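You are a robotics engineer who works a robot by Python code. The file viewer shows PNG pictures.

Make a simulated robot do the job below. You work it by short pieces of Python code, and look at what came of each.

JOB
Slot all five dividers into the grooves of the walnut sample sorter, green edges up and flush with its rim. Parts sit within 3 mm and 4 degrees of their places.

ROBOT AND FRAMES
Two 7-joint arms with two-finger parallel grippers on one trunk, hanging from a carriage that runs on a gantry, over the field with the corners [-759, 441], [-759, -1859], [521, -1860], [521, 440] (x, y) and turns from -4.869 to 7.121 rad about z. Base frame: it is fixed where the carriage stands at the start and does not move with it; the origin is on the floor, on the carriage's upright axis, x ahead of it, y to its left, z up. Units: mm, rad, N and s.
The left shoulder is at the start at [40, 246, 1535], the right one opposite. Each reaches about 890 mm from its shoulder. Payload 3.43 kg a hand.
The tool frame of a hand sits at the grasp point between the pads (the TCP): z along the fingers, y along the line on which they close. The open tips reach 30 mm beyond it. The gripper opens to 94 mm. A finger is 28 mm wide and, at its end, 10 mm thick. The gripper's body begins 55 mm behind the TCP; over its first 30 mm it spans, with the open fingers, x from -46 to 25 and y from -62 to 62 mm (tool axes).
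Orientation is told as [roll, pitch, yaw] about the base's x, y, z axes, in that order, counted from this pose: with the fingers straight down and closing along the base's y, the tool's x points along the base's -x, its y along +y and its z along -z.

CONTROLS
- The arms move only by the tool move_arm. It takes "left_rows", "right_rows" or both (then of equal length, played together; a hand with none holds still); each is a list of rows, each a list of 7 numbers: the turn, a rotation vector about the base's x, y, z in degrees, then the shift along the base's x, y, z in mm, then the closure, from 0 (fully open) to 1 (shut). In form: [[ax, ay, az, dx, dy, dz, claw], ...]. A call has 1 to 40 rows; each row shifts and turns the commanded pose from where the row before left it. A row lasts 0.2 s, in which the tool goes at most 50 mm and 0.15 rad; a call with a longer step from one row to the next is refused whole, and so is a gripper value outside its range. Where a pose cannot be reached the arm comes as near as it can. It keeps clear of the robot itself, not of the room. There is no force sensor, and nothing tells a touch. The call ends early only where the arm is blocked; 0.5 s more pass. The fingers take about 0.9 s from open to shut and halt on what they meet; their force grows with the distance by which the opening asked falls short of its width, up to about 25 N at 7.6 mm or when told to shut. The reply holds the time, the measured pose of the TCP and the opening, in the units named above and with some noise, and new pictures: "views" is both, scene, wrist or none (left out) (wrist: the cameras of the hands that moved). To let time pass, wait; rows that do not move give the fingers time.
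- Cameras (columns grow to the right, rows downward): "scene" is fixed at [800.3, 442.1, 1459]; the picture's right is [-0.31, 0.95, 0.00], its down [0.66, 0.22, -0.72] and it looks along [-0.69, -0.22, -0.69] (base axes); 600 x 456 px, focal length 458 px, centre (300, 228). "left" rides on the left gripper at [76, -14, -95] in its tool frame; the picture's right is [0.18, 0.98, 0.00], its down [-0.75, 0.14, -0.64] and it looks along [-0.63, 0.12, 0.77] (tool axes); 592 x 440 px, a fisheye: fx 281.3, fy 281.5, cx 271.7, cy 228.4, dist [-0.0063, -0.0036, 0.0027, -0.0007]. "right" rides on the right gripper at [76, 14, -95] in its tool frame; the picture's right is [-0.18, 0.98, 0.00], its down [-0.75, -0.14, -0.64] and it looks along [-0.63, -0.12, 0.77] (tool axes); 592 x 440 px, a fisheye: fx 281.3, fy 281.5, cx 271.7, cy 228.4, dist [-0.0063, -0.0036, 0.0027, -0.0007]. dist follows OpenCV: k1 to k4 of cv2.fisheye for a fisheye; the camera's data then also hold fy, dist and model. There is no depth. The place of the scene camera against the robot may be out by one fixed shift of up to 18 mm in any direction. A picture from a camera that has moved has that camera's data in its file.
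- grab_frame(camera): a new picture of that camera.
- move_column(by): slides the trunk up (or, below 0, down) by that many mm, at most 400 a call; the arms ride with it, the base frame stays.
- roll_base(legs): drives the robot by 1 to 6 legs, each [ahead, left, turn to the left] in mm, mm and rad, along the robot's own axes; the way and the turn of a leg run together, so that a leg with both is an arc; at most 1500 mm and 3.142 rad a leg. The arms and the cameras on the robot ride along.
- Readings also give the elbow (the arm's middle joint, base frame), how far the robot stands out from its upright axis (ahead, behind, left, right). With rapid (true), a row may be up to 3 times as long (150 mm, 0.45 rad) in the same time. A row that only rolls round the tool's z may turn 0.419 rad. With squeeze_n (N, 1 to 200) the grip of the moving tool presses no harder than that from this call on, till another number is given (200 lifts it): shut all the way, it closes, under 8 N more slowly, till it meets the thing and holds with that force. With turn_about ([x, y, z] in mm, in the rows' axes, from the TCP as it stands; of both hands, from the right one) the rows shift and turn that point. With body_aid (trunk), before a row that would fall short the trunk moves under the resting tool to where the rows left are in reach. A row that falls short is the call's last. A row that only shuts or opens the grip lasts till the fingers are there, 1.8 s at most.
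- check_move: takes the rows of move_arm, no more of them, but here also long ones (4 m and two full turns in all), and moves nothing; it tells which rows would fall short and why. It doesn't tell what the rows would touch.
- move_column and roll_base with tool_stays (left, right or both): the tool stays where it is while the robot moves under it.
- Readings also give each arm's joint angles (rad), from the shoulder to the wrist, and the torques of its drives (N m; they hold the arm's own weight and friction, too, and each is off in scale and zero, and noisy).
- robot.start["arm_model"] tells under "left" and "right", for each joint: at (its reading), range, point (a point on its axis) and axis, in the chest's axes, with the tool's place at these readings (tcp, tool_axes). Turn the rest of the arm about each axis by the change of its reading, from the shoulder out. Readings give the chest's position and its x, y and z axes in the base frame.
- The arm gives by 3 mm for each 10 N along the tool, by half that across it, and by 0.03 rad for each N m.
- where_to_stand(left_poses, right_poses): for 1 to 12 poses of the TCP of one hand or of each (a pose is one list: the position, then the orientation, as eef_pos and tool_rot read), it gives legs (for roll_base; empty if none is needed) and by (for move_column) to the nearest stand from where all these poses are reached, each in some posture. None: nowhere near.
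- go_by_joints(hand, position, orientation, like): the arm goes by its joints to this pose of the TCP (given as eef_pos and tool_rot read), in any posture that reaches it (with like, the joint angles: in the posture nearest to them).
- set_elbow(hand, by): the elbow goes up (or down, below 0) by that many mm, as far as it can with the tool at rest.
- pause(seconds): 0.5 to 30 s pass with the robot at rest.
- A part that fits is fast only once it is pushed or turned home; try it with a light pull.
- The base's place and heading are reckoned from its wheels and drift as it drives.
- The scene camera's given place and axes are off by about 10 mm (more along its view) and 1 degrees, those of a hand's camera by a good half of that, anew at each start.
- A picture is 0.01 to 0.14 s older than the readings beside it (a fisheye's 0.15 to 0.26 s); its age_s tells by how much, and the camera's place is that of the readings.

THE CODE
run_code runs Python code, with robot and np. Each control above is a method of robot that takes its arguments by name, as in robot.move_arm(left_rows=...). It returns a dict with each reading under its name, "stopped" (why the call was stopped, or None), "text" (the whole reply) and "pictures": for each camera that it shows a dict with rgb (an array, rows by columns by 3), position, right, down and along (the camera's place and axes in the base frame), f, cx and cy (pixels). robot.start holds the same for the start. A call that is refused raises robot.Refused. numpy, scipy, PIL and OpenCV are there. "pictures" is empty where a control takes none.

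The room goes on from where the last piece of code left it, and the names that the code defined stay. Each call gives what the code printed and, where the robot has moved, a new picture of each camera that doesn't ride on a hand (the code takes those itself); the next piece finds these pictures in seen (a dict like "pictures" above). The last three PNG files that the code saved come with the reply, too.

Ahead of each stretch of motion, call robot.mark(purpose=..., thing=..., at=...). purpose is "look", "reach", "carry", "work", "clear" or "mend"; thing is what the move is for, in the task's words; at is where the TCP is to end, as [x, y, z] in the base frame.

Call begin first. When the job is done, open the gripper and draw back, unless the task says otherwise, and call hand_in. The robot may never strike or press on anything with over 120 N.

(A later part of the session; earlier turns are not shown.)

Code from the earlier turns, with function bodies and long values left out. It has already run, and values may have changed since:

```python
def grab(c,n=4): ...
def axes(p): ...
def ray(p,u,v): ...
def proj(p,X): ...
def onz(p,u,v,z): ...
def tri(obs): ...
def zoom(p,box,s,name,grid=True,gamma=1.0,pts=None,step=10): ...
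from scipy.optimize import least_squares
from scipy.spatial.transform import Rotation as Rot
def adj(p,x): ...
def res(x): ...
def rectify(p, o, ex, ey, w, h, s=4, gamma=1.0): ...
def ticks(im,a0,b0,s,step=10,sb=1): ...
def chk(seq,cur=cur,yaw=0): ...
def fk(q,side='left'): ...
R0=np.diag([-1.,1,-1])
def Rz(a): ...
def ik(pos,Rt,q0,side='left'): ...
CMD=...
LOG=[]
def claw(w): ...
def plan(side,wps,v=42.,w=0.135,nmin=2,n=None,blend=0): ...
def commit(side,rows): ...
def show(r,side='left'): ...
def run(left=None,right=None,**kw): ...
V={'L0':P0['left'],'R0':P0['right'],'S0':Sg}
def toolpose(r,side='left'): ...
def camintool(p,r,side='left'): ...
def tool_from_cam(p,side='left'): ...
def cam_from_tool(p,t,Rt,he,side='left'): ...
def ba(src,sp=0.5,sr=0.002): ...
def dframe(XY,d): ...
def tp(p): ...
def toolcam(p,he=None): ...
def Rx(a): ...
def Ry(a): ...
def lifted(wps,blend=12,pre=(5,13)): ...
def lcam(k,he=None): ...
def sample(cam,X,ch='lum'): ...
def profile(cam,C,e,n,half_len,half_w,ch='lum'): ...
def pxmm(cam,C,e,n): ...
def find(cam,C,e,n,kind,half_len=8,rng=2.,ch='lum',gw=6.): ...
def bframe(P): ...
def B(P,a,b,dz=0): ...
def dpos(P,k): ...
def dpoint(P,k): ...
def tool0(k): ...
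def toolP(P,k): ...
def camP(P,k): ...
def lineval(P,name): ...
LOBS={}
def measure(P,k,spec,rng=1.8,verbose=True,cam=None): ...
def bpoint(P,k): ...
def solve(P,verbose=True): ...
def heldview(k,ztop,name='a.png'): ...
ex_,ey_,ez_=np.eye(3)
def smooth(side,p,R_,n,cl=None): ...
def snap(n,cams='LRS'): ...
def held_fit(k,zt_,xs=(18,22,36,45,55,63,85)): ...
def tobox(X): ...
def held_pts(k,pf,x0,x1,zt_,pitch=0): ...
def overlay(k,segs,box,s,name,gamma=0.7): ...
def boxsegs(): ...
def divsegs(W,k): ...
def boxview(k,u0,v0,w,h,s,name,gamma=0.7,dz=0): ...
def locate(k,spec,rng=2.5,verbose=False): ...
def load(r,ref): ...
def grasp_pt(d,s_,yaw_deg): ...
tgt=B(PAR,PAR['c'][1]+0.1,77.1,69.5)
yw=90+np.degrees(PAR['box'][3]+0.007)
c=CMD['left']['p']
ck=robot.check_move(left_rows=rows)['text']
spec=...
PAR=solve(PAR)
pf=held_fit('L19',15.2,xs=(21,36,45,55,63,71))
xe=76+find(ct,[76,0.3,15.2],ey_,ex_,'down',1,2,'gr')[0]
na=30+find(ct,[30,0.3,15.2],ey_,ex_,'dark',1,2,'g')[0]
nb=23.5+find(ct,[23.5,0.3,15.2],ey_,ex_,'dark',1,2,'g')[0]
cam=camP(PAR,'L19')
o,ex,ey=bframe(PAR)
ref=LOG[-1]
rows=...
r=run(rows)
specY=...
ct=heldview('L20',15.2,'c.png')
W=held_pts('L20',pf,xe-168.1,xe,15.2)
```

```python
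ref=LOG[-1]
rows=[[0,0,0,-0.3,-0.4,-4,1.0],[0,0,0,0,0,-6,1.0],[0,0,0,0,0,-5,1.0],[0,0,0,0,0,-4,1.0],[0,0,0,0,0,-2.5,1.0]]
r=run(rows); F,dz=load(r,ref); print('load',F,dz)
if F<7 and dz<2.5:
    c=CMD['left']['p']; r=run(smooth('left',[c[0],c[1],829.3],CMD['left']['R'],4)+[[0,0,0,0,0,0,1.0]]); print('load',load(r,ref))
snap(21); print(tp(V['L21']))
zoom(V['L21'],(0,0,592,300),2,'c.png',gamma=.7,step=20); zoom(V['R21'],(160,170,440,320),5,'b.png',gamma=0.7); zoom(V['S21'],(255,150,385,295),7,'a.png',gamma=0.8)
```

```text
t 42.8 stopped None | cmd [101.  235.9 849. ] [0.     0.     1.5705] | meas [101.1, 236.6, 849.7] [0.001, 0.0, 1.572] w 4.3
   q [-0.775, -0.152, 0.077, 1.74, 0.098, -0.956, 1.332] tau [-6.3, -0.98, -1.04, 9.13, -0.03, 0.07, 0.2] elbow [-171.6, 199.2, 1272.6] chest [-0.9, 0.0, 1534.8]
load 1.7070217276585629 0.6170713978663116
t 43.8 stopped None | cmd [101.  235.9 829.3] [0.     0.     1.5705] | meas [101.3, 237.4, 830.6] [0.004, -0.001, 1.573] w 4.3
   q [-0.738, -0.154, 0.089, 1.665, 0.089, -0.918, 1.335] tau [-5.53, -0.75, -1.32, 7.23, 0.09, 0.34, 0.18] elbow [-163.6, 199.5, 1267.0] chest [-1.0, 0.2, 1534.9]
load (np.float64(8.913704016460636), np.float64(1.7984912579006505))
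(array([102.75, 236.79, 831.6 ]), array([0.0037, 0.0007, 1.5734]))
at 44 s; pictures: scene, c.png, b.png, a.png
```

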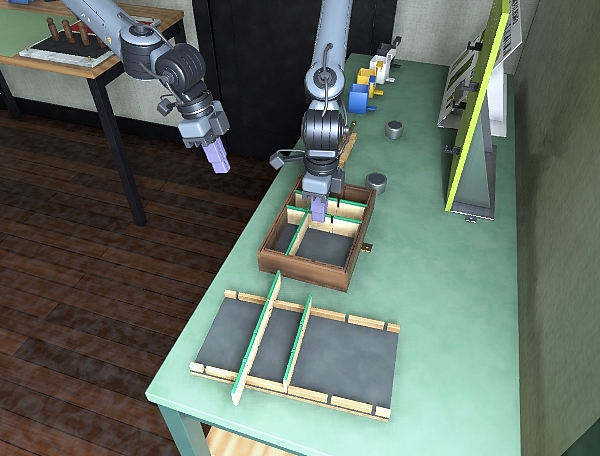

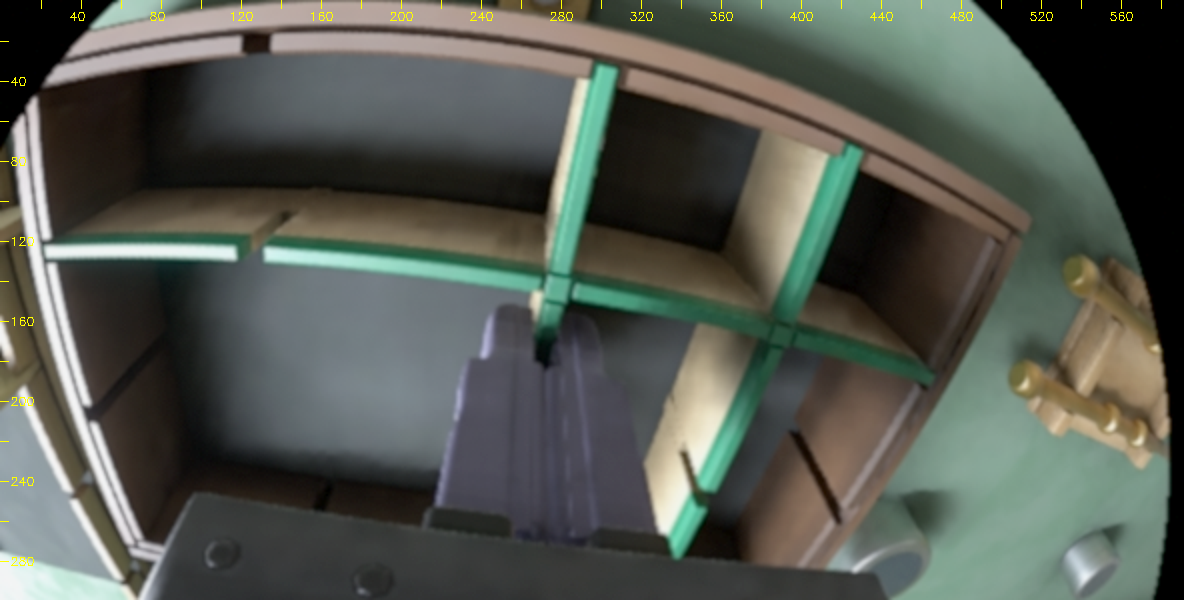

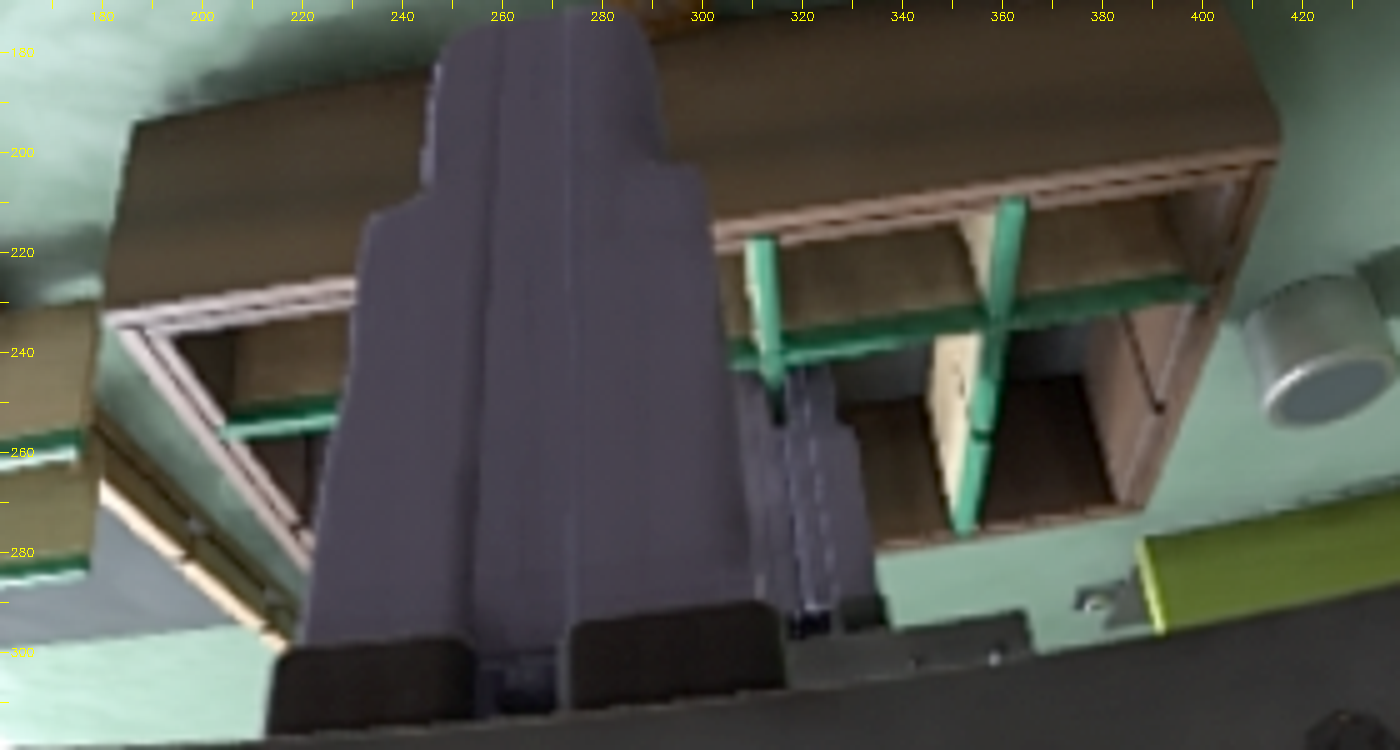

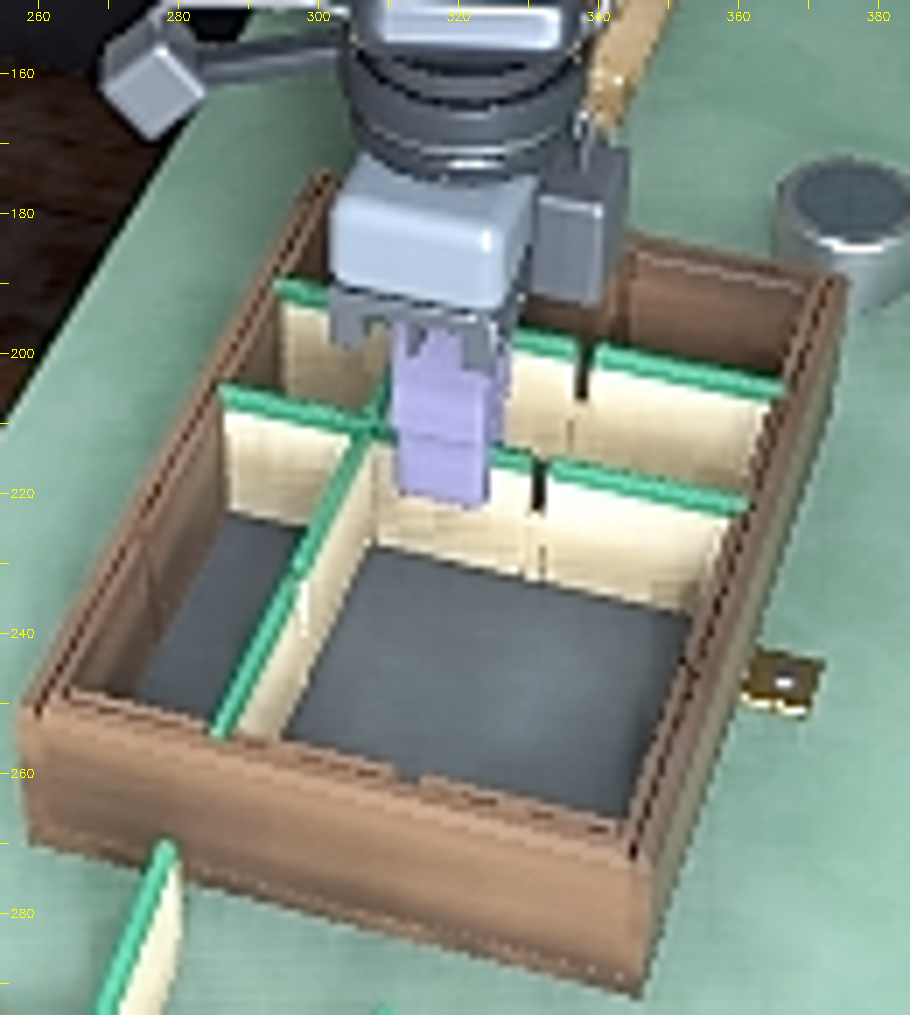

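```python
c=CMD['left']['p']
g2=grasp_pt(2,114.4,184); print(g2)
yw2=np.degrees(PAR['D2'][2]+0.006)+180
rows2=plan('left',[([c[0],c[1],880],np.degrees(1.5705),claw(24)),([g2[0],g2[1],888],yw2,claw(24)),(g2,yw2,claw(24))],blend=14)
rows2+=[[0,0,0,0,0,0,claw(24)]]*2
print(np.round(rows2,1)); print(robot.check_move(left_rows=rows2)['text'])
tg=B(PAR,135,PAR['p'][1],69.5)
more=[[0,0,0,0,0,70,1],[0,0,-92,*((tg-g2)[:2]/2),0,1],[0,0,-92,*((tg-g2)[:2]/2),0,1],[0,0,0,0,0,-70,1]]
print(robot.check_move(left_rows=rows2+[[float(a) for a in m] for m in more])['text'])
```

```text
[395.25555268 219.63954848 831.2       ]
[[  0.    0.   -0.   -0.    0.   21.2   0.9]
 [  0.    0.    2.4   8.9  -0.5  27.2   0.7]
 [  0.    0.    7.8  22.8  -1.3   3.2   0.7]
 [  0.    0.    7.8  24.3  -1.3   0.7   0.7]
 [  0.    0.    7.8  24.3  -1.3   0.7   0.7]
 [  0.    0.    7.8  24.3  -1.3   0.7   0.7]
 [  0.    0.    7.8  24.3  -1.3   0.7   0.7]
 [  0.    0.    7.8  24.3  -1.3   0.7   0.7]
 [  0.    0.    7.8  24.3  -1.3   0.7   0.7]
 [  0.    0.    7.8  24.3  -1.3   0.7   0.7]
 [  0.    0.    7.8  24.3  -1.3   0.7   0.7]
 [  0.    0.    7.8  24.3  -1.3   0.7   0.7]
 [  0.    0.    7.8  24.3  -1.3   0.7   0.7]
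 [  0.    0.    6.3  17.2  -1.  -11.8   0.7]
 [  0.    0.    0.    2.3  -0.1 -29.7   0.7]
 [  0.    0.    0.   -0.    0.  -14.8   0.7]
 [  0.    0.    0.    0.    0.    0.    0.7]
 [  0.    0.    0.    0.    0.    0.    0.7]]
every row is in reach
every row is in reach
at 44 s; pictures: scene
```

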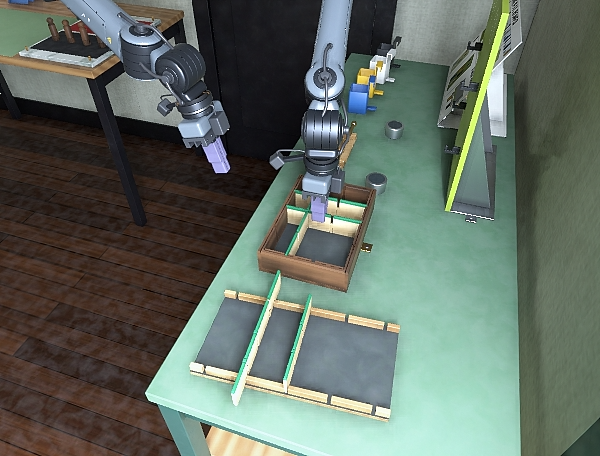

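```python
robot.mark(purpose='clear',thing='short divider with one notch up, one down',at=[101,236,875])
r=run([[0,0,0,0,0,0,claw(24)]])
c=CMD['left']['p']
rows2=plan('left',[([c[0],c[1],880],np.degrees(1.5705),claw(24)),([g2[0],g2[1],888],yw2,claw(24)),(g2,yw2,claw(24))],blend=14)
rows2+=[[0,0,0,0,0,0,claw(24)]]*2
robot.mark(purpose='reach',thing='long divider with two notches down',at=[float(a) for a in g2.round()])
r=run(rows2); snap(22); print(tp(V['L22']))
zoom(V['L22'],(0,0,592,300),2,'a.png',step=20,gamma=0.8); zoom(V['S22'],(255,150,385,295),7,'b.png',gamma=0.8)
ct=heldview('L22',15.2,'c.png')
```

```text
t 44.6 stopped None | cmd [101.  235.9 829.3] [0.     0.     1.5705] | meas [102.2, 235.2, 829.0] [0.004, -0.001, 1.574] w 24.3
   q [-0.733, -0.152, 0.089, 1.658, 0.091, -0.915, 1.335] tau [-6.46, -0.24, -1.03, 9.03, 0.1, 0.09, 0.14] elbow [-161.3, 196.6, 1265.5] chest [-0.6, 0.6, 1535.8]
t 48.9 stopped None | cmd [395.3 219.6 831.2] [ 0.      0.     -3.0705] | meas [396.1, 221.1, 833.4] [0.002, -0.002, -3.073] w 24.3
   q [0.065, -0.201, 0.143, 1.096, 0.459, -1.089, 2.665] tau [13.98, -2.4, -2.11, 10.31, -0.02, 0.02, 0.09] elbow [93.3, 183.6, 1204.4] chest [-0.6, 0.5, 1536.0]
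(array([398.39, 220.66, 832.78]), array([ 0.002 ,  0.0006, -3.0729]))
at 49 s; pictures: scene, a.png, b.png, c.png
```

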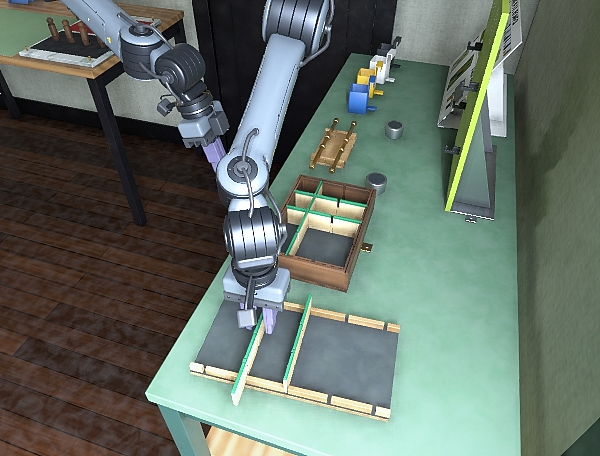

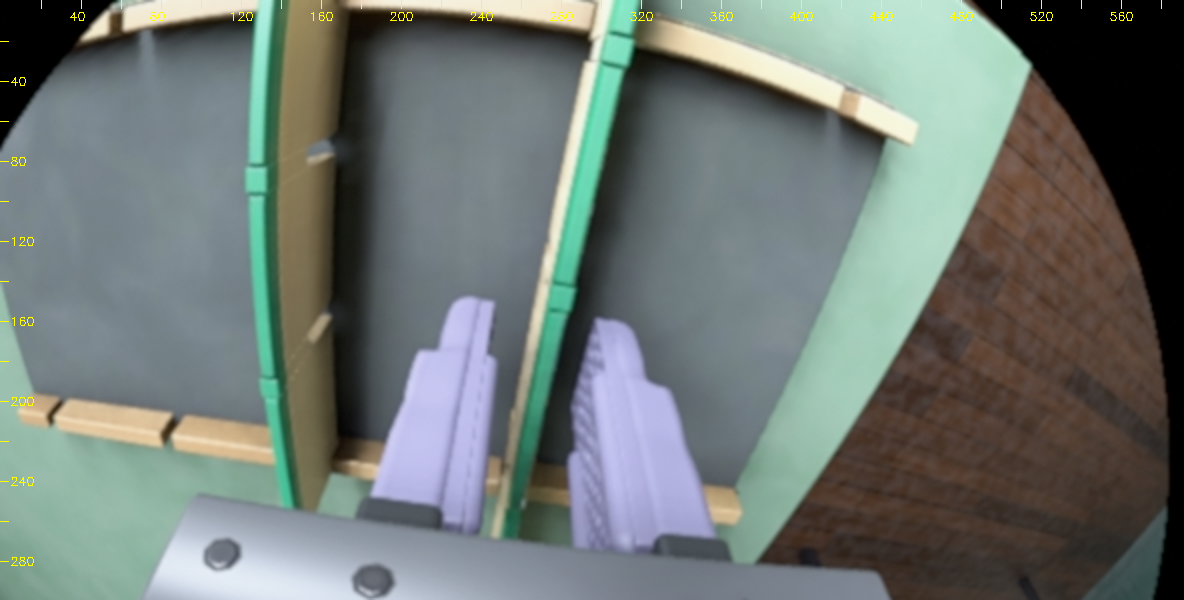

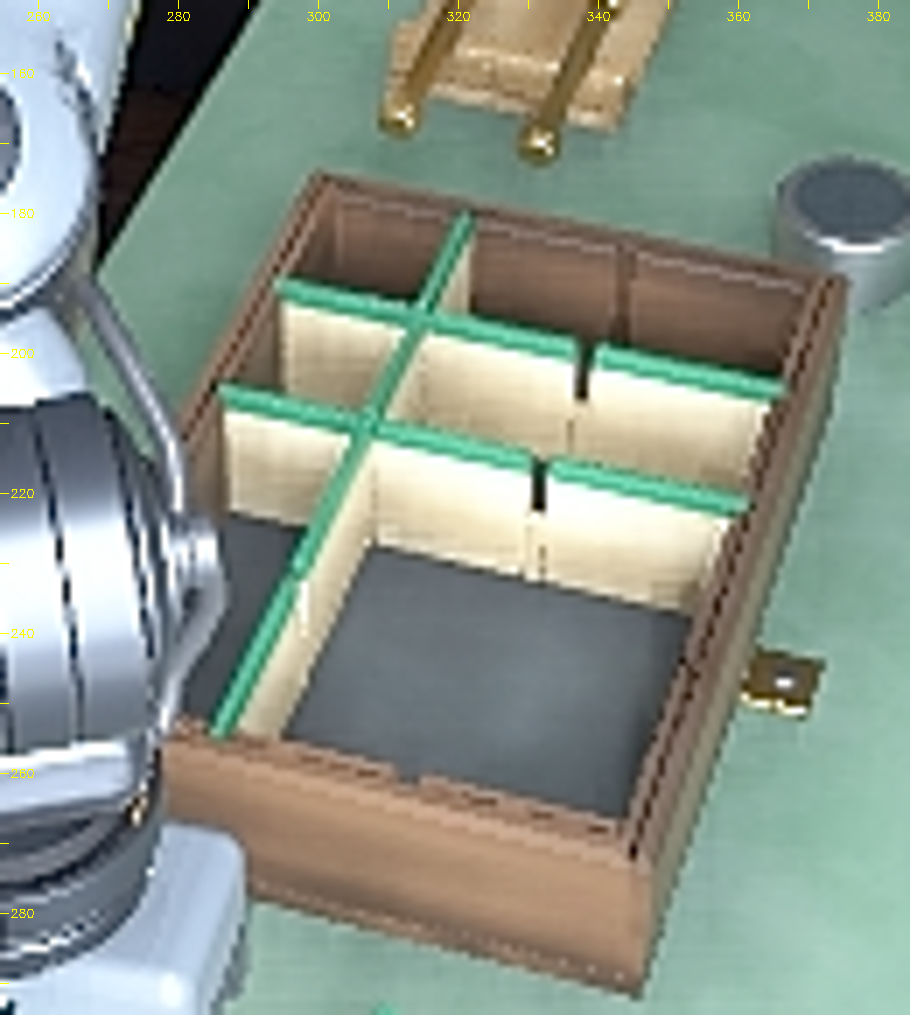

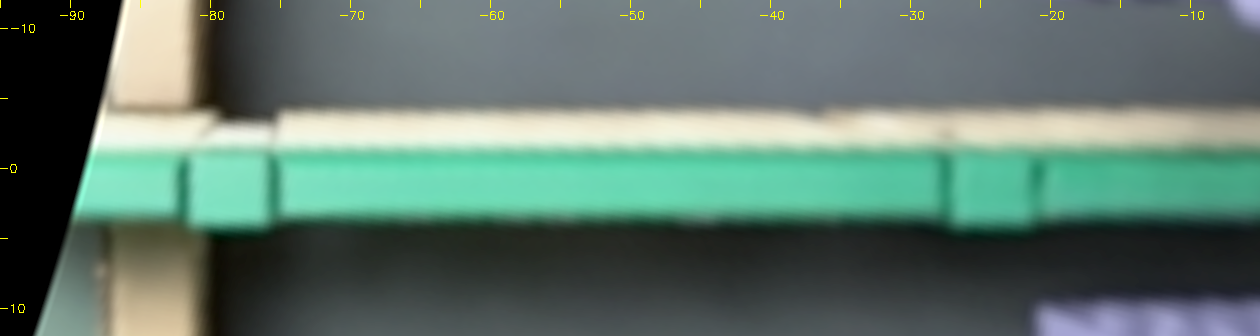

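```python
r=run([[0,0,0,0,-1.4,-1.5,claw(18)],[0,0,0,0,0,0,1.0],[0,0,0,0,0,0,1.0],[0,0,0,0,0,0,1.0]])
snap(23,'L'); ct=heldview('L23',15.2,'c.png'); print(tp(V['L23']))
assert 3.8<r['left_width']<5
xs_=[find(ct,[a,0.3,15.2],ey_,ex_,'dark',1,2.5,'g')[0]+a for a in (82,75.5,27.5,21)]; print(xs_)
xn=(xs_[0]+xs_[1])/2
tgt=B(PAR,PAR['c'][0]+xn,PAR['p'][1]-0.2,69.0); yw=np.degrees(PAR['box'][3]+0.006); print(tgt,yw)
c=CMD['left']['p']; mid=(c+tgt)/2
rows=lifted([([c[0],c[1],898],yw2,1.0),([mid[0],mid[1],901],(yw2+yw)/2,1.0),([tgt[0],tgt[1],903],yw,1.0),(tgt,yw,1.0)],pre=(6,14))
rows+=[[0,0,0,0,0,0,1.0]]*2
print(np.round(rows,1)); ck=robot.check_move(left_rows=rows)['text']; print(ck)
if ck.startswith('every'):
    robot.mark(purpose='carry',thing='long divider with two notches down',at=[125,265,831])
    r=run(rows); snap(24); print(tp(V['L24']))
    zoom(V['L24'],(0,0,592,300),2,'a.png',step=20,gamma=0.7); zoom(V['S24'],(255,150,385,295),7,'b.png',gamma=0.8)
    ct=heldview('L24',15.2,'c.png')
```

```text
t 50.1 stopped None | cmd [395.3 218.2 829.7] [ 0.      0.     -3.0705] | meas [395.9, 218.4, 831.2] [0.0, -0.002, -3.073] w 4.4
   q [0.068, -0.202, 0.145, 1.084, 0.459, -1.082, 2.667] tau [15.44, -1.94, -2.22, 10.3, -0.02, -0.01, 0.13] elbow [94.5, 182.8, 1205.1] chest [-0.6, 0.6, 1536.0]
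(array([397.79, 219.17, 830.26]), array([ 0.0022, -0.0004, -3.0734]))
[np.float64(82.05000000000017), np.float64(75.40000000000016), np.float64(26.65000000000015), np.float64(20.15000000000015)]
[125.28555234 265.22458711 884.98153263] 0.12542175181597218
[[  0.    0.    0.    0.    0.    6.    1. ]
 [  0.    0.    0.    0.    0.   14.    1. ]
 [  0.    0.   -0.    0.   -0.   21.6   1. ]
 [  0.    0.   -2.9  -4.5   0.8  25.7   1. ]
 [  0.    0.   -7.6 -10.9   1.9   1.4   1. ]
 [  0.    0.   -7.6 -11.2   1.9   0.2   1. ]
 [  0.    0.   -7.6 -11.2   1.9   0.2   1. ]
 [  0.    0.   -7.6 -11.2   1.9   0.2   1. ]
 [  0.    0.   -7.6 -11.2   1.9   0.2   1. ]
 [  0.    0.   -7.6 -11.2   1.9   0.2   1. ]
 [  0.    0.   -7.6 -11.2   1.9   0.2   1. ]
 [  0.    0.   -7.6 -11.2   1.9   0.2   1. ]
 [  0.    0.   -7.6 -11.2   1.9   0.2   1. ]
 [  0.    0.   -7.6 -11.2   1.9   0.2   1. ]
 [  0.    0.   -7.6 -11.2   1.9   0.2   1. ]
 [  0.    0.   -7.6 -11.2   1.9   0.2   1. ]
 [  0.    0.   -7.6 -11.2   1.9   0.2   1. ]
 [  0.    0.   -7.6 -11.2   1.9   0.2   1. ]
 [  0.    0.   -7.6 -11.2   1.9   0.2   1. ]
 [  0.    0.   -7.6 -11.2   1.9   0.2   1. ]
 [  0.    0.   -7.6 -11.2   1.9   0.2   1. ]
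 [  0.    0.   -7.6 -11.2   1.9   0.2   1. ]
 [  0.    0.   -7.6 -11.2   1.9   0.2   1. ]
 [  0.    0.   -7.6 -11.2   1.9   0.2   1. ]
 [  0.    0.   -7.6 -11.2   1.9   0.2   1. ]
 [  0.    0.   -7.6 -11.2   1.9   0.2   1. ]
 [  0.    0.   -7.6 -11.2   1.9   0.2   1. ]
 [  0.    0.   -5.7  -7.6   1.3  -5.4   1. ]
 [  0.    0.    0.   -0.8   0.1 -12.5   1. ]
 [  0.    0.    0.    0.    0.    0.    1. ]
 [  0.    0.    0.    0.    0.    0.    1. ]]
every row is in reach
t 56.4 stopped None | cmd [125.3 265.2 885. ] [0.     0.     0.0022] | meas [124.5, 264.7, 884.9] [-0.001, 0.005, 0.002] w 4.4
   q [-0.621, 0.641, -0.407, 1.852, -0.405, -0.977, 1.058] tau [-3.05, 5.38, 1.08, 9.73, 0.01, 0.02, 0.21] elbow [-99.8, 439.7, 1292.9] chest [0.8, 0.4, 1536.1]
(array([126.29, 263.87, 886.34]), array([0.0013, 0.0051, 0.0018]))
at 56 s; pictures: scene, a.png, b.png, c.png
```

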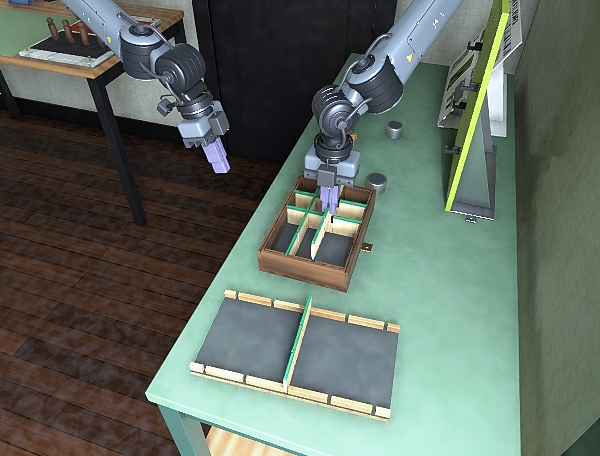

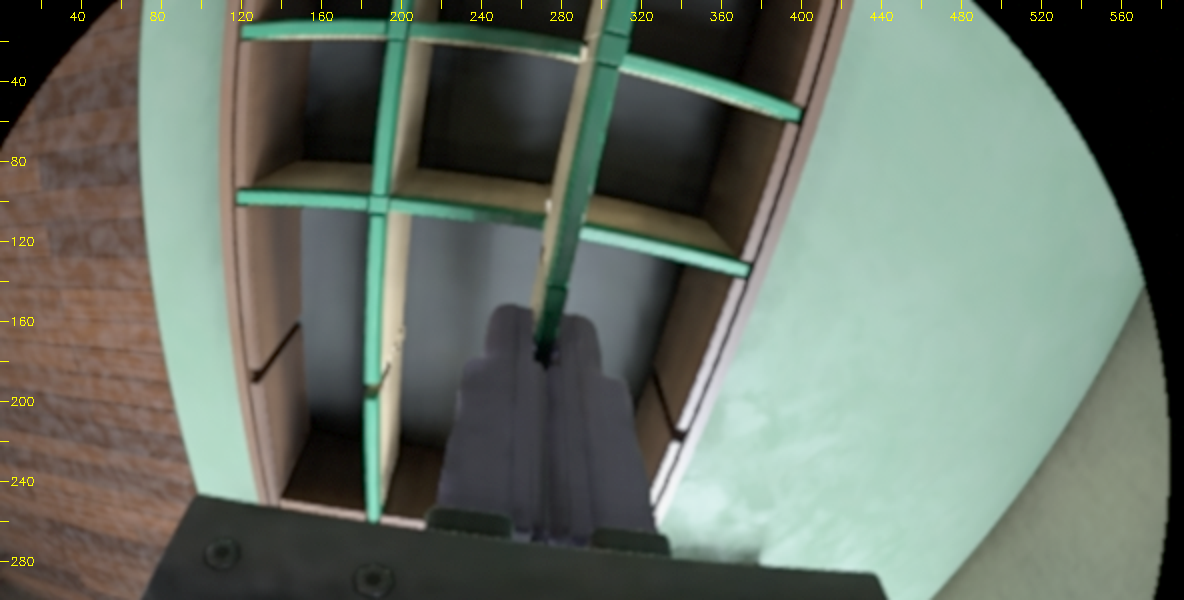

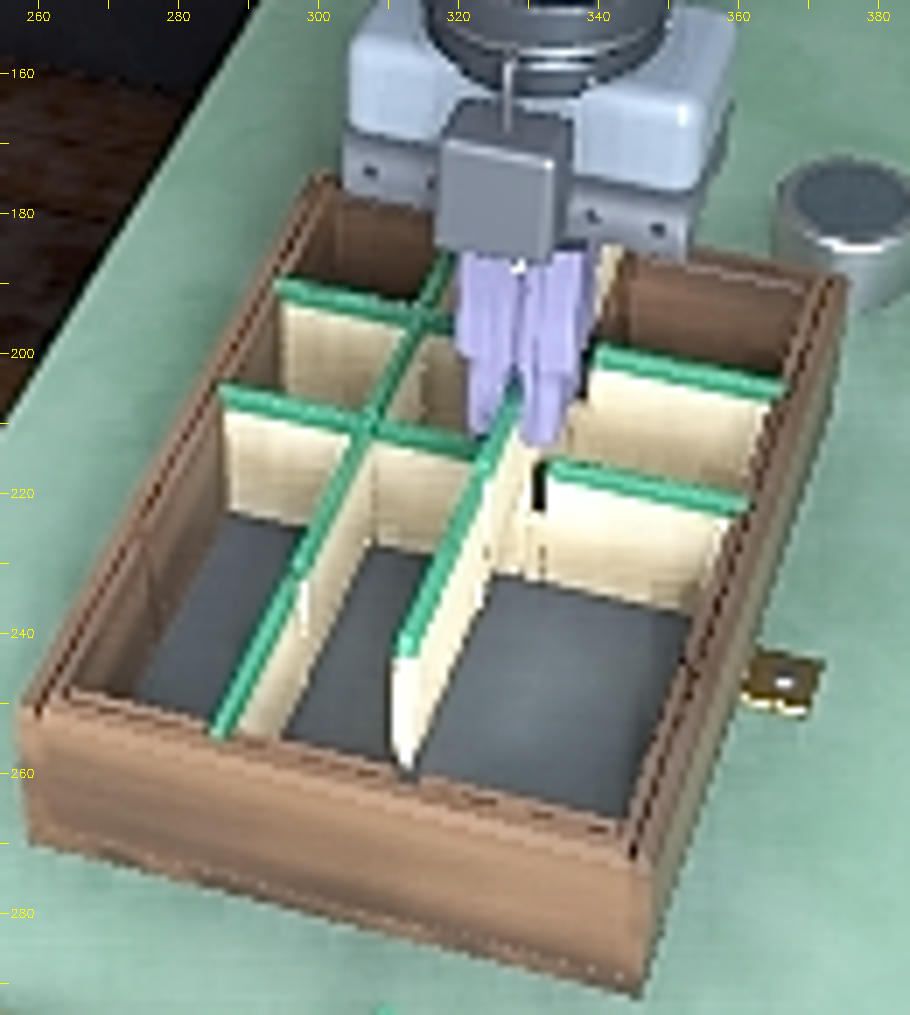

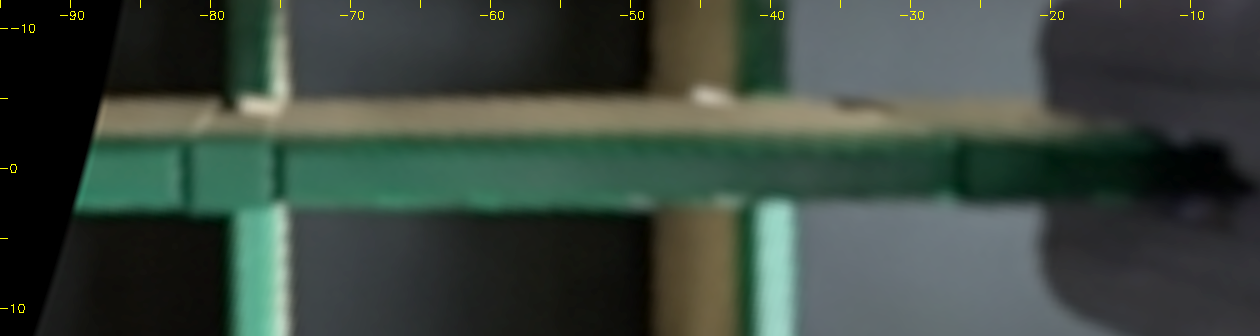

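```python
r=robot.set_elbow(hand='left',by=-14); LOG.append(r); show(r); print(r['text'][:300])
snap(25); print(tp(V['L25']))
zoom(V['L25'],(0,0,592,300),2,'a.png',step=20,gamma=0.7)
```

```text
t 57.5 stopped None | cmd [125.3 265.2 885. ] [0.     0.     0.0022] | meas [124.7, 265.1, 884.6] [0.001, -0.005, 0.003] w 4.4
   q [-0.724, 0.442, -0.216, 1.855, -0.326, -1.016, 0.744] tau [-3.96, 4.26, 0.22, 10.29, -0.09, -0.02, 0.22] elbow [-142.6, 383.5, 1284.0] chest [0.9, 0.4, 1536.1]
clock: 57.5
left_eef_pos: [124.7, 265.1, 884.6]
left_tool_rot: [0.001, -0.005, 0.003]
left_width: 4.4
left_joint angles: [-0.724, 0.442, -0.216, 1.855, -0.326, -1.016, 0.744]
left_joint torques: [-3.96, 4.26, 0.22, 10.29, -0.09, -0.02, 0.22]
left_elbow: [-142.6, 383.5, 1284.0]
right_eef_pos: [126.5,
(array([126.28, 264.71, 885.09]), array([ 0.0017, -0.0022,  0.002 ]))
at 57 s; pictures: scene, a.png
```

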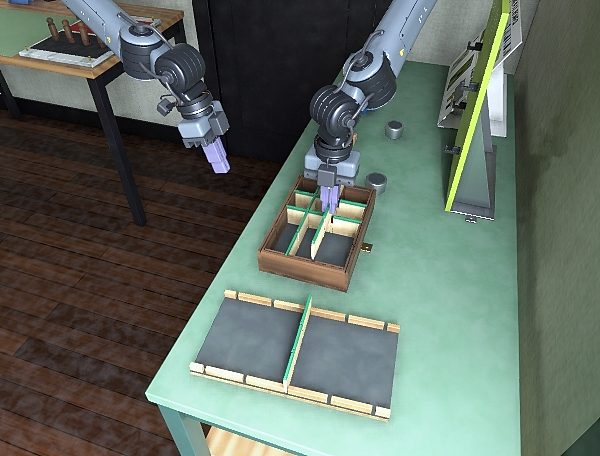

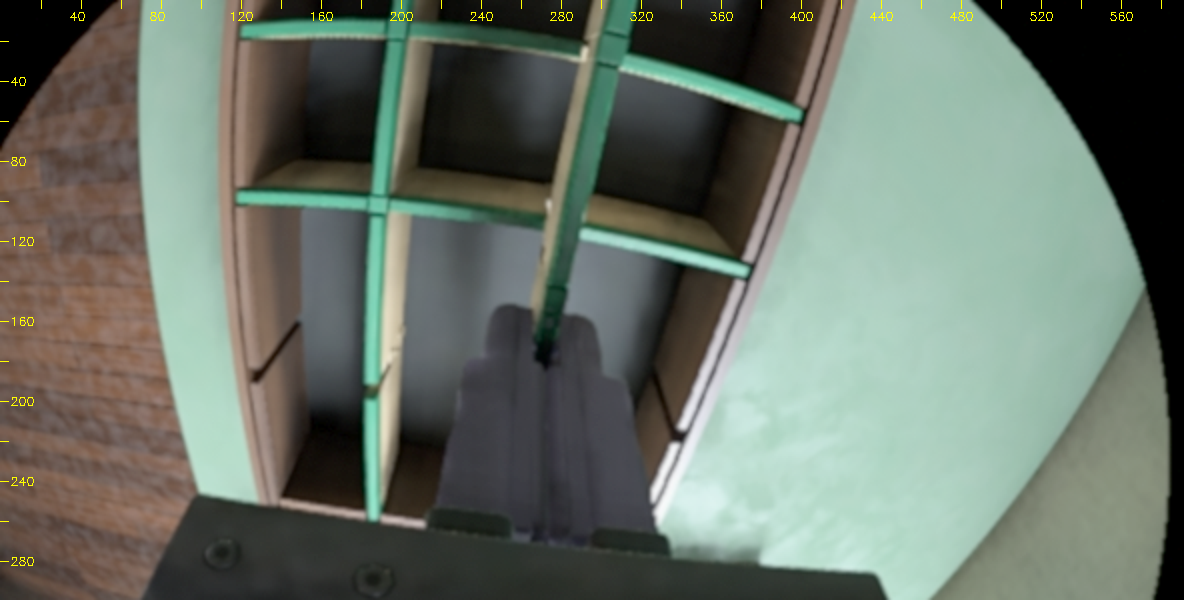

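```python
def locate(k,spec,rng=2.5,verbose=False,sr=0.004):
    PAR.setdefault('v'+k,np.zeros(6))
    for it in range(3):
        ls=measure(PAR,k,spec,rng=rng if it==0 else 1.3,verbose=verbose and it==2)
        c0=dict(V[k]); c0['right'],c0['down'],c0['along']=np.eye(3); rays=np.array([ray(c0,*l[1]) for l in ls]); ob,ex,ey=bframe(PAR)
        def res(d):
            Q=dict(PAR); Q['v'+k]=d; cam=camP(Q,k); dd=rays@axes(cam); X=cam['position']+dd*((ob[2]-cam['position'][2])/dd[:,2:3])-ob
            return np.r_[[((X[i]@(ex,ey)[lineval(Q,l[0])[0]])-lineval(Q,l[0])[1])*l[2]/(0.6 if l[0][0]=='o' else 0.25) for i,l in enumerate(ls)],d[:3]/[1.2,1.2,1.2],d[3:]/sr]
        s=least_squares(res,PAR['v'+k],x_scale='jac',loss='soft_l1'); PAR['v'+k]=s.x
    t,Rt=toolP(PAR,k); print(k,'n',len(ls),'rms %.2f'%np.sqrt(np.mean(s.fun**2)),'d',s.x.round(4),'tool',t.round(2),Rot.from_matrix(Rt@R0.T).as_euler('xyz').round(4),'sd',np.sqrt(np.diag(np.linalg.inv(s.jac.T@s.jac))).round(4))
# inserted dividers as known lines (measured earlier): D4 u=55.65, D1 about 110.5
specX={'sy1':[35,75,90,130,155,205,230],'oy1':[35,80,140,175,210,235],'sy0':[75,90,130,155,200,225],'oy0':[75,140,170,205,235],'c2':[167.5,2.5],'c0':[],'sx1':[20,32,70]}
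for k in ['L24','L25']:
    locate(k,specX,verbose=(k=='L25'))
    pf=held_fit(k,14.6,xs=(32,48,55,63,70,86)); print(pf)
    ct=toolcam(V[k],PAR['heL']); xs_=[find(ct,[a,0.3,14.6],ey_,ex_,'dark',1,2,'g')[0]+a for a in (82,75.4,26.6)]; xn=(xs_[0]+xs_[1])/2; print(xs_)
    x1=xn+PAR['c'][0]-0.9; W=held_pts(k,pf,x1-248.4,x1,14.6); print(tobox(W).round(2),'groove v',PAR['p'][1])
    cam=camP(PAR,k); o,ex,ey=bframe(PAR)
    for uu in (55.4,110.2):
        print('u',uu,[np.round(find(cam,B(PAR,uu,vv),ey,ex,'bar',4,2,'gr',gw=4.5),2) for vv in (20,80,135,155)], 'notch low edge',np.round(find(cam,B(PAR,uu,PAR['p'][1]-3.25),ex,ey,'down',1,2,'gr'),2))
boxview('L25',35,40,100,135,8,'a.png')
overlay('S25',boxsegs()+divsegs(W,'L25'),(295,175,355,270),11,'b.png')
```

```text
L24 n 29 rms 1.17 d [ 0.1555 -1.1004 -0.4522  0.0055  0.0029 -0.0018] tool [125.55 263.18 885.17] [0.0056 0.008  0.0002] sd [0.4375 0.4883 0.1752 0.0044 0.0021 0.0012]
[[32.   48.   55.   63.   70.   86.  ]
 [ 0.2   0.7   0.95  0.85  0.75  0.95]
 [-0.15  0.    0.05  0.2   0.15  0.35]
 [-1.5   1.1   1.    0.8   0.95  0.8 ]
 [ 2.01  6.74  7.9   7.54  7.66  7.72]]
[0.00674795 0.05912201]
[np.float64(81.65000000000015), np.float64(75.05000000000015), np.float64(26.600000000000158)]
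[[249.83 102.68  53.66]
 [  1.43 103.38  55.65]
 [249.45 102.95   5.66]
 [  1.05 103.64   7.65]] groove v 105.1045035808911
u 55.4 [array([-0.2, 12.7,  4.4]), array([-0.55,  3.94,  5.  ]), array([-0.35, 13.63,  4.7 ]), array([-0.47, 14.59,  4.55])] notch low edge [-0.65  6.89  0.  ]
u 110.2 [array([-0.22, 13.52,  4.25]), array([-1.15,  5.41,  5.6 ]), array([-0.35,  8.51,  4.7 ]), array([-0.25,  9.41,  4.8 ])] notch low edge [-0.05  6.52  0.  ]
sy1 35:0.15(20) 75:0.05(22) 90:0.05(24) 130:0.00(30) 155:-0.05(33) 205:-0.15(33) 230:1.25(4)X
oy1 35:-0.30(9) 80:-0.30(8) 140:-0.30(7) 175:-0.20(6) 210:-0.30(5) 235:-0.30(2)
sy0 75:-0.10(12) 90:-0.05(13) 130:-0.05(14) 155:-0.05(13) 200:0.10(13) 225:0.05(9)
oy0 75:0.30(10) 140:0.35(10) 170:0.50(11) 205:0.55(12) 235:0.55(11)
c2 167:-0.22(37,w6.4) 2:-0.85(15,w6.7)
c0 
sx1 20:0.40(12) 32:0.50(12) 70:0.85(9)
L25 n 28 rms 1.04 d [-0.5196 -1.8133 -0.0463  0.0048  0.0037 -0.0001] tool [124.97 263.09 884.8 ] [0.0061 0.0001 0.0024] sd [0.4285 0.4805 0.16   0.0043 0.002  0.0011]
[[32.   48.   55.   63.   70.   86.  ]
 [ 0.35  0.7   0.9   0.85  0.75  0.95]
 [-0.15 -0.05  0.05  0.2   0.15  0.35]
 [-1.5   0.9   1.    0.8   0.9   0.8 ]
 [ 2.13  7.34  8.08  7.82  7.66  7.67]]
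[0.00734281 0.01198234]
[np.float64(81.60000000000015), np.float64(75.05000000000015), np.float64(26.600000000000158)]
[[249.4  102.74  54.21]
 [  0.99 103.02  54.23]
 [249.39 103.03   6.21]
 [  0.98 103.32   6.23]] groove v 105.1045035808911
u 55.4 [array([-0.07, 13.09,  4.55]), array([-0.6 ,  3.81,  4.9 ]), array([-0.37, 13.47,  4.75]), array([-0.52, 14.73,  4.65])] notch low edge [-0.85  6.39  0.  ]
u 110.2 [array([-0.22, 14.09,  4.25]), array([-1.05,  5.05,  5.5 ]), array([-0.47,  8.52,  4.75]), array([-0.35,  9.61,  4.7 ])] notch low edge [-0.5   6.06  0.  ]
at 57 s; pictures: a.png, b.png
```

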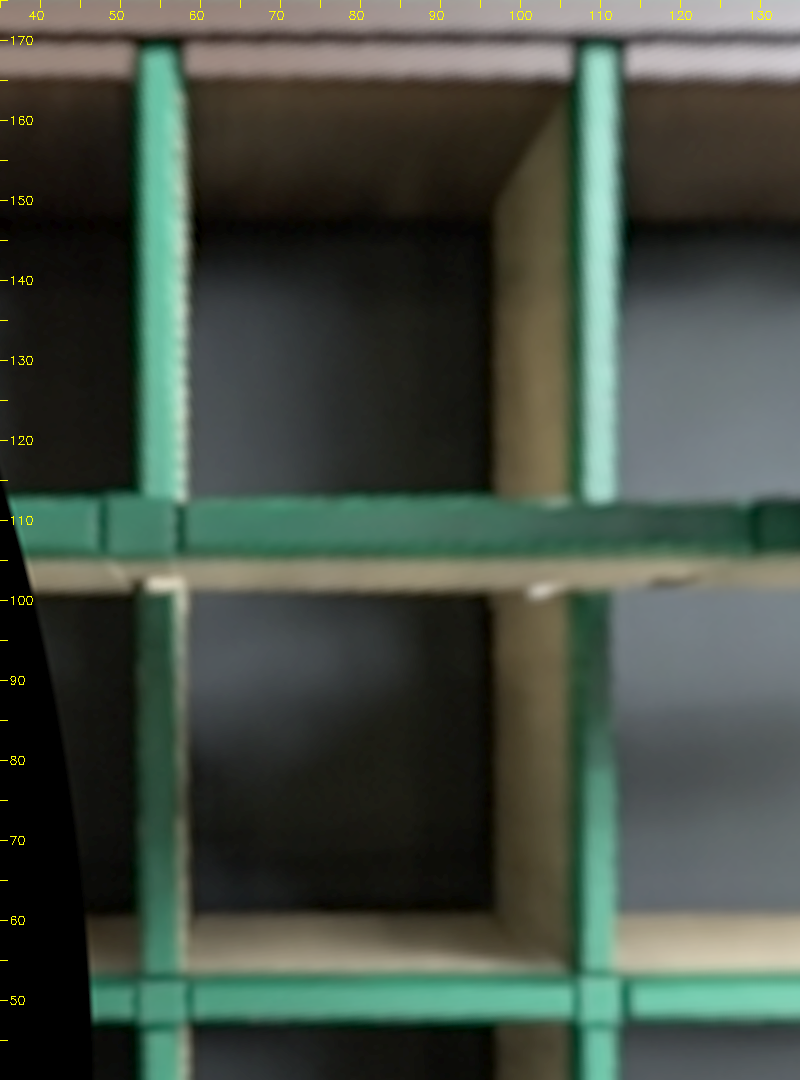

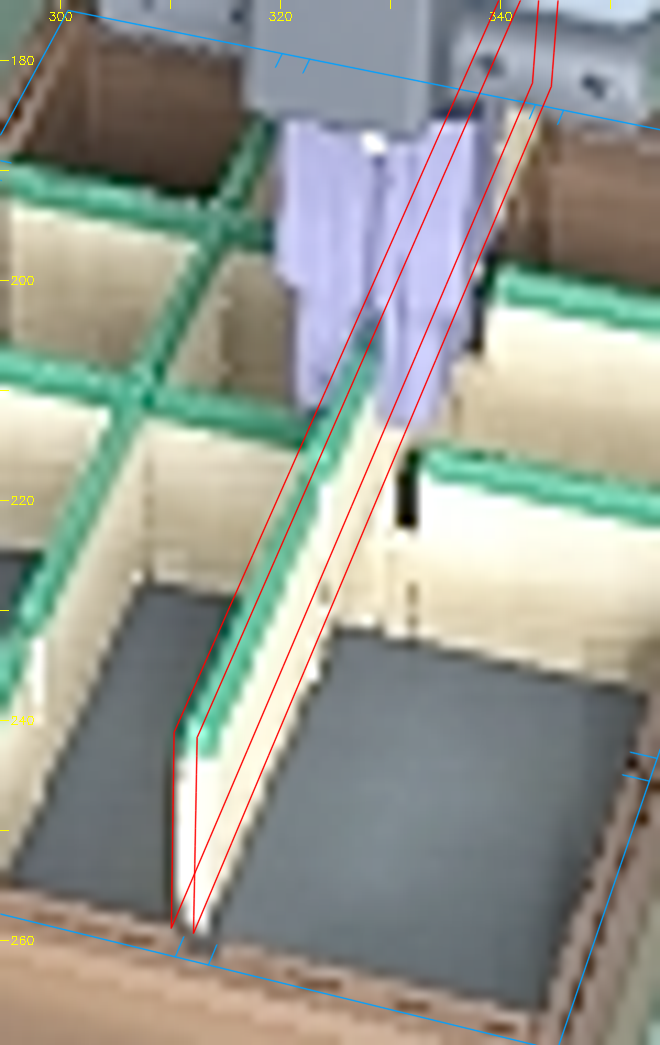

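```python
ref=LOG[-1]
rows=[[0,0,0,-0.2,1.2,-1.2,1.0],[0,0,0,-0.1,0.3,-3,1.0],[0,0,0,0,0,-4,1.0],[0,0,0,0,0,-4,1.0],[0,0,0,0,0,-2.5,1.0],[0,0,0,0,0,0,1.0]]
r=run(rows); print('load',load(r,ref)); snap(26)
k='L26'; locate(k,specX)
ct=toolcam(V[k],PAR['heL']); xs_=[find(ct,[a,0.3,14.6],ey_,ex_,'dark',1,2,'g')[0]+a for a in (82,75.4,26.6)]; print(xs_)
W=held_pts(k,pf,x1-248.4,x1,14.6); print(tobox(W).round(2),'groove v',PAR['p'][1])
cam=camP(PAR,k)
for uu in (55.4,110.2):
    print('u',uu,[np.round(find(cam,B(PAR,uu,vv),ey,ex,'bar',4,2,'gr',gw=4.5),2) for vv in (20,135,155)], 'notch low edge',np.round(find(cam,B(PAR,uu,PAR['p'][1]-3.25),ex,ey,'down',1,2,'gr'),2))
boxview(k,35,40,100,135,7,'a.png'); zoom(V['R26'],(160,170,440,320),5,'b.png',gamma=0.7); zoom(V['S26'],(255,150,385,295),7,'c.png',gamma=0.8)
```

```text
t 58.7 stopped None | cmd [125.  266.7 870.3] [0.     0.     0.0022] | meas [124.8, 265.9, 870.5] [0.0, -0.005, 0.003] w 4.4
   q [-0.7, 0.442, -0.239, 1.801, -0.3, -0.984, 0.728] tau [-4.0, 3.99, 0.43, 9.9, 0.1, -0.03, 0.14] elbow [-136.9, 384.5, 1281.5] chest [0.8, 0.3, 1536.1]
load (np.float64(1.3827053154678515), np.float64(0.23930572653989657))
L26 n 24 rms 0.53 d [ 0.0851 -0.4197  2.0467  0.0019  0.0012 -0.0005] tool [125.03 265.65 872.57] [ 0.0024 -0.0034  0.0019] sd [0.2537 0.2557 0.1272 0.0025 0.0017 0.001 ]
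[np.float64(81.60000000000015), np.float64(75.05000000000015), np.float64(26.600000000000158)]
[[249.49 105.19  42.38]
 [  1.09 105.59  41.53]
 [249.66 105.3   -5.62]
 [  1.25 105.71  -6.47]] groove v 105.1045035808911
u 55.4 [array([ 0.2 , 13.01,  4.3 ]), array([-0.02, 13.85,  4.65]), array([-0.15, 15.03,  4.6 ])] notch low edge [-0.85  3.54  0.  ]
u 110.2 [array([ 0.18, 13.46,  4.05]), array([-0.97,  7.15,  6.05]), array([-0.15,  8.58,  4.6 ])] notch low edge [1.35 3.18 0.  ]
at 59 s; pictures: scene, a.png, b.png, c.png
```

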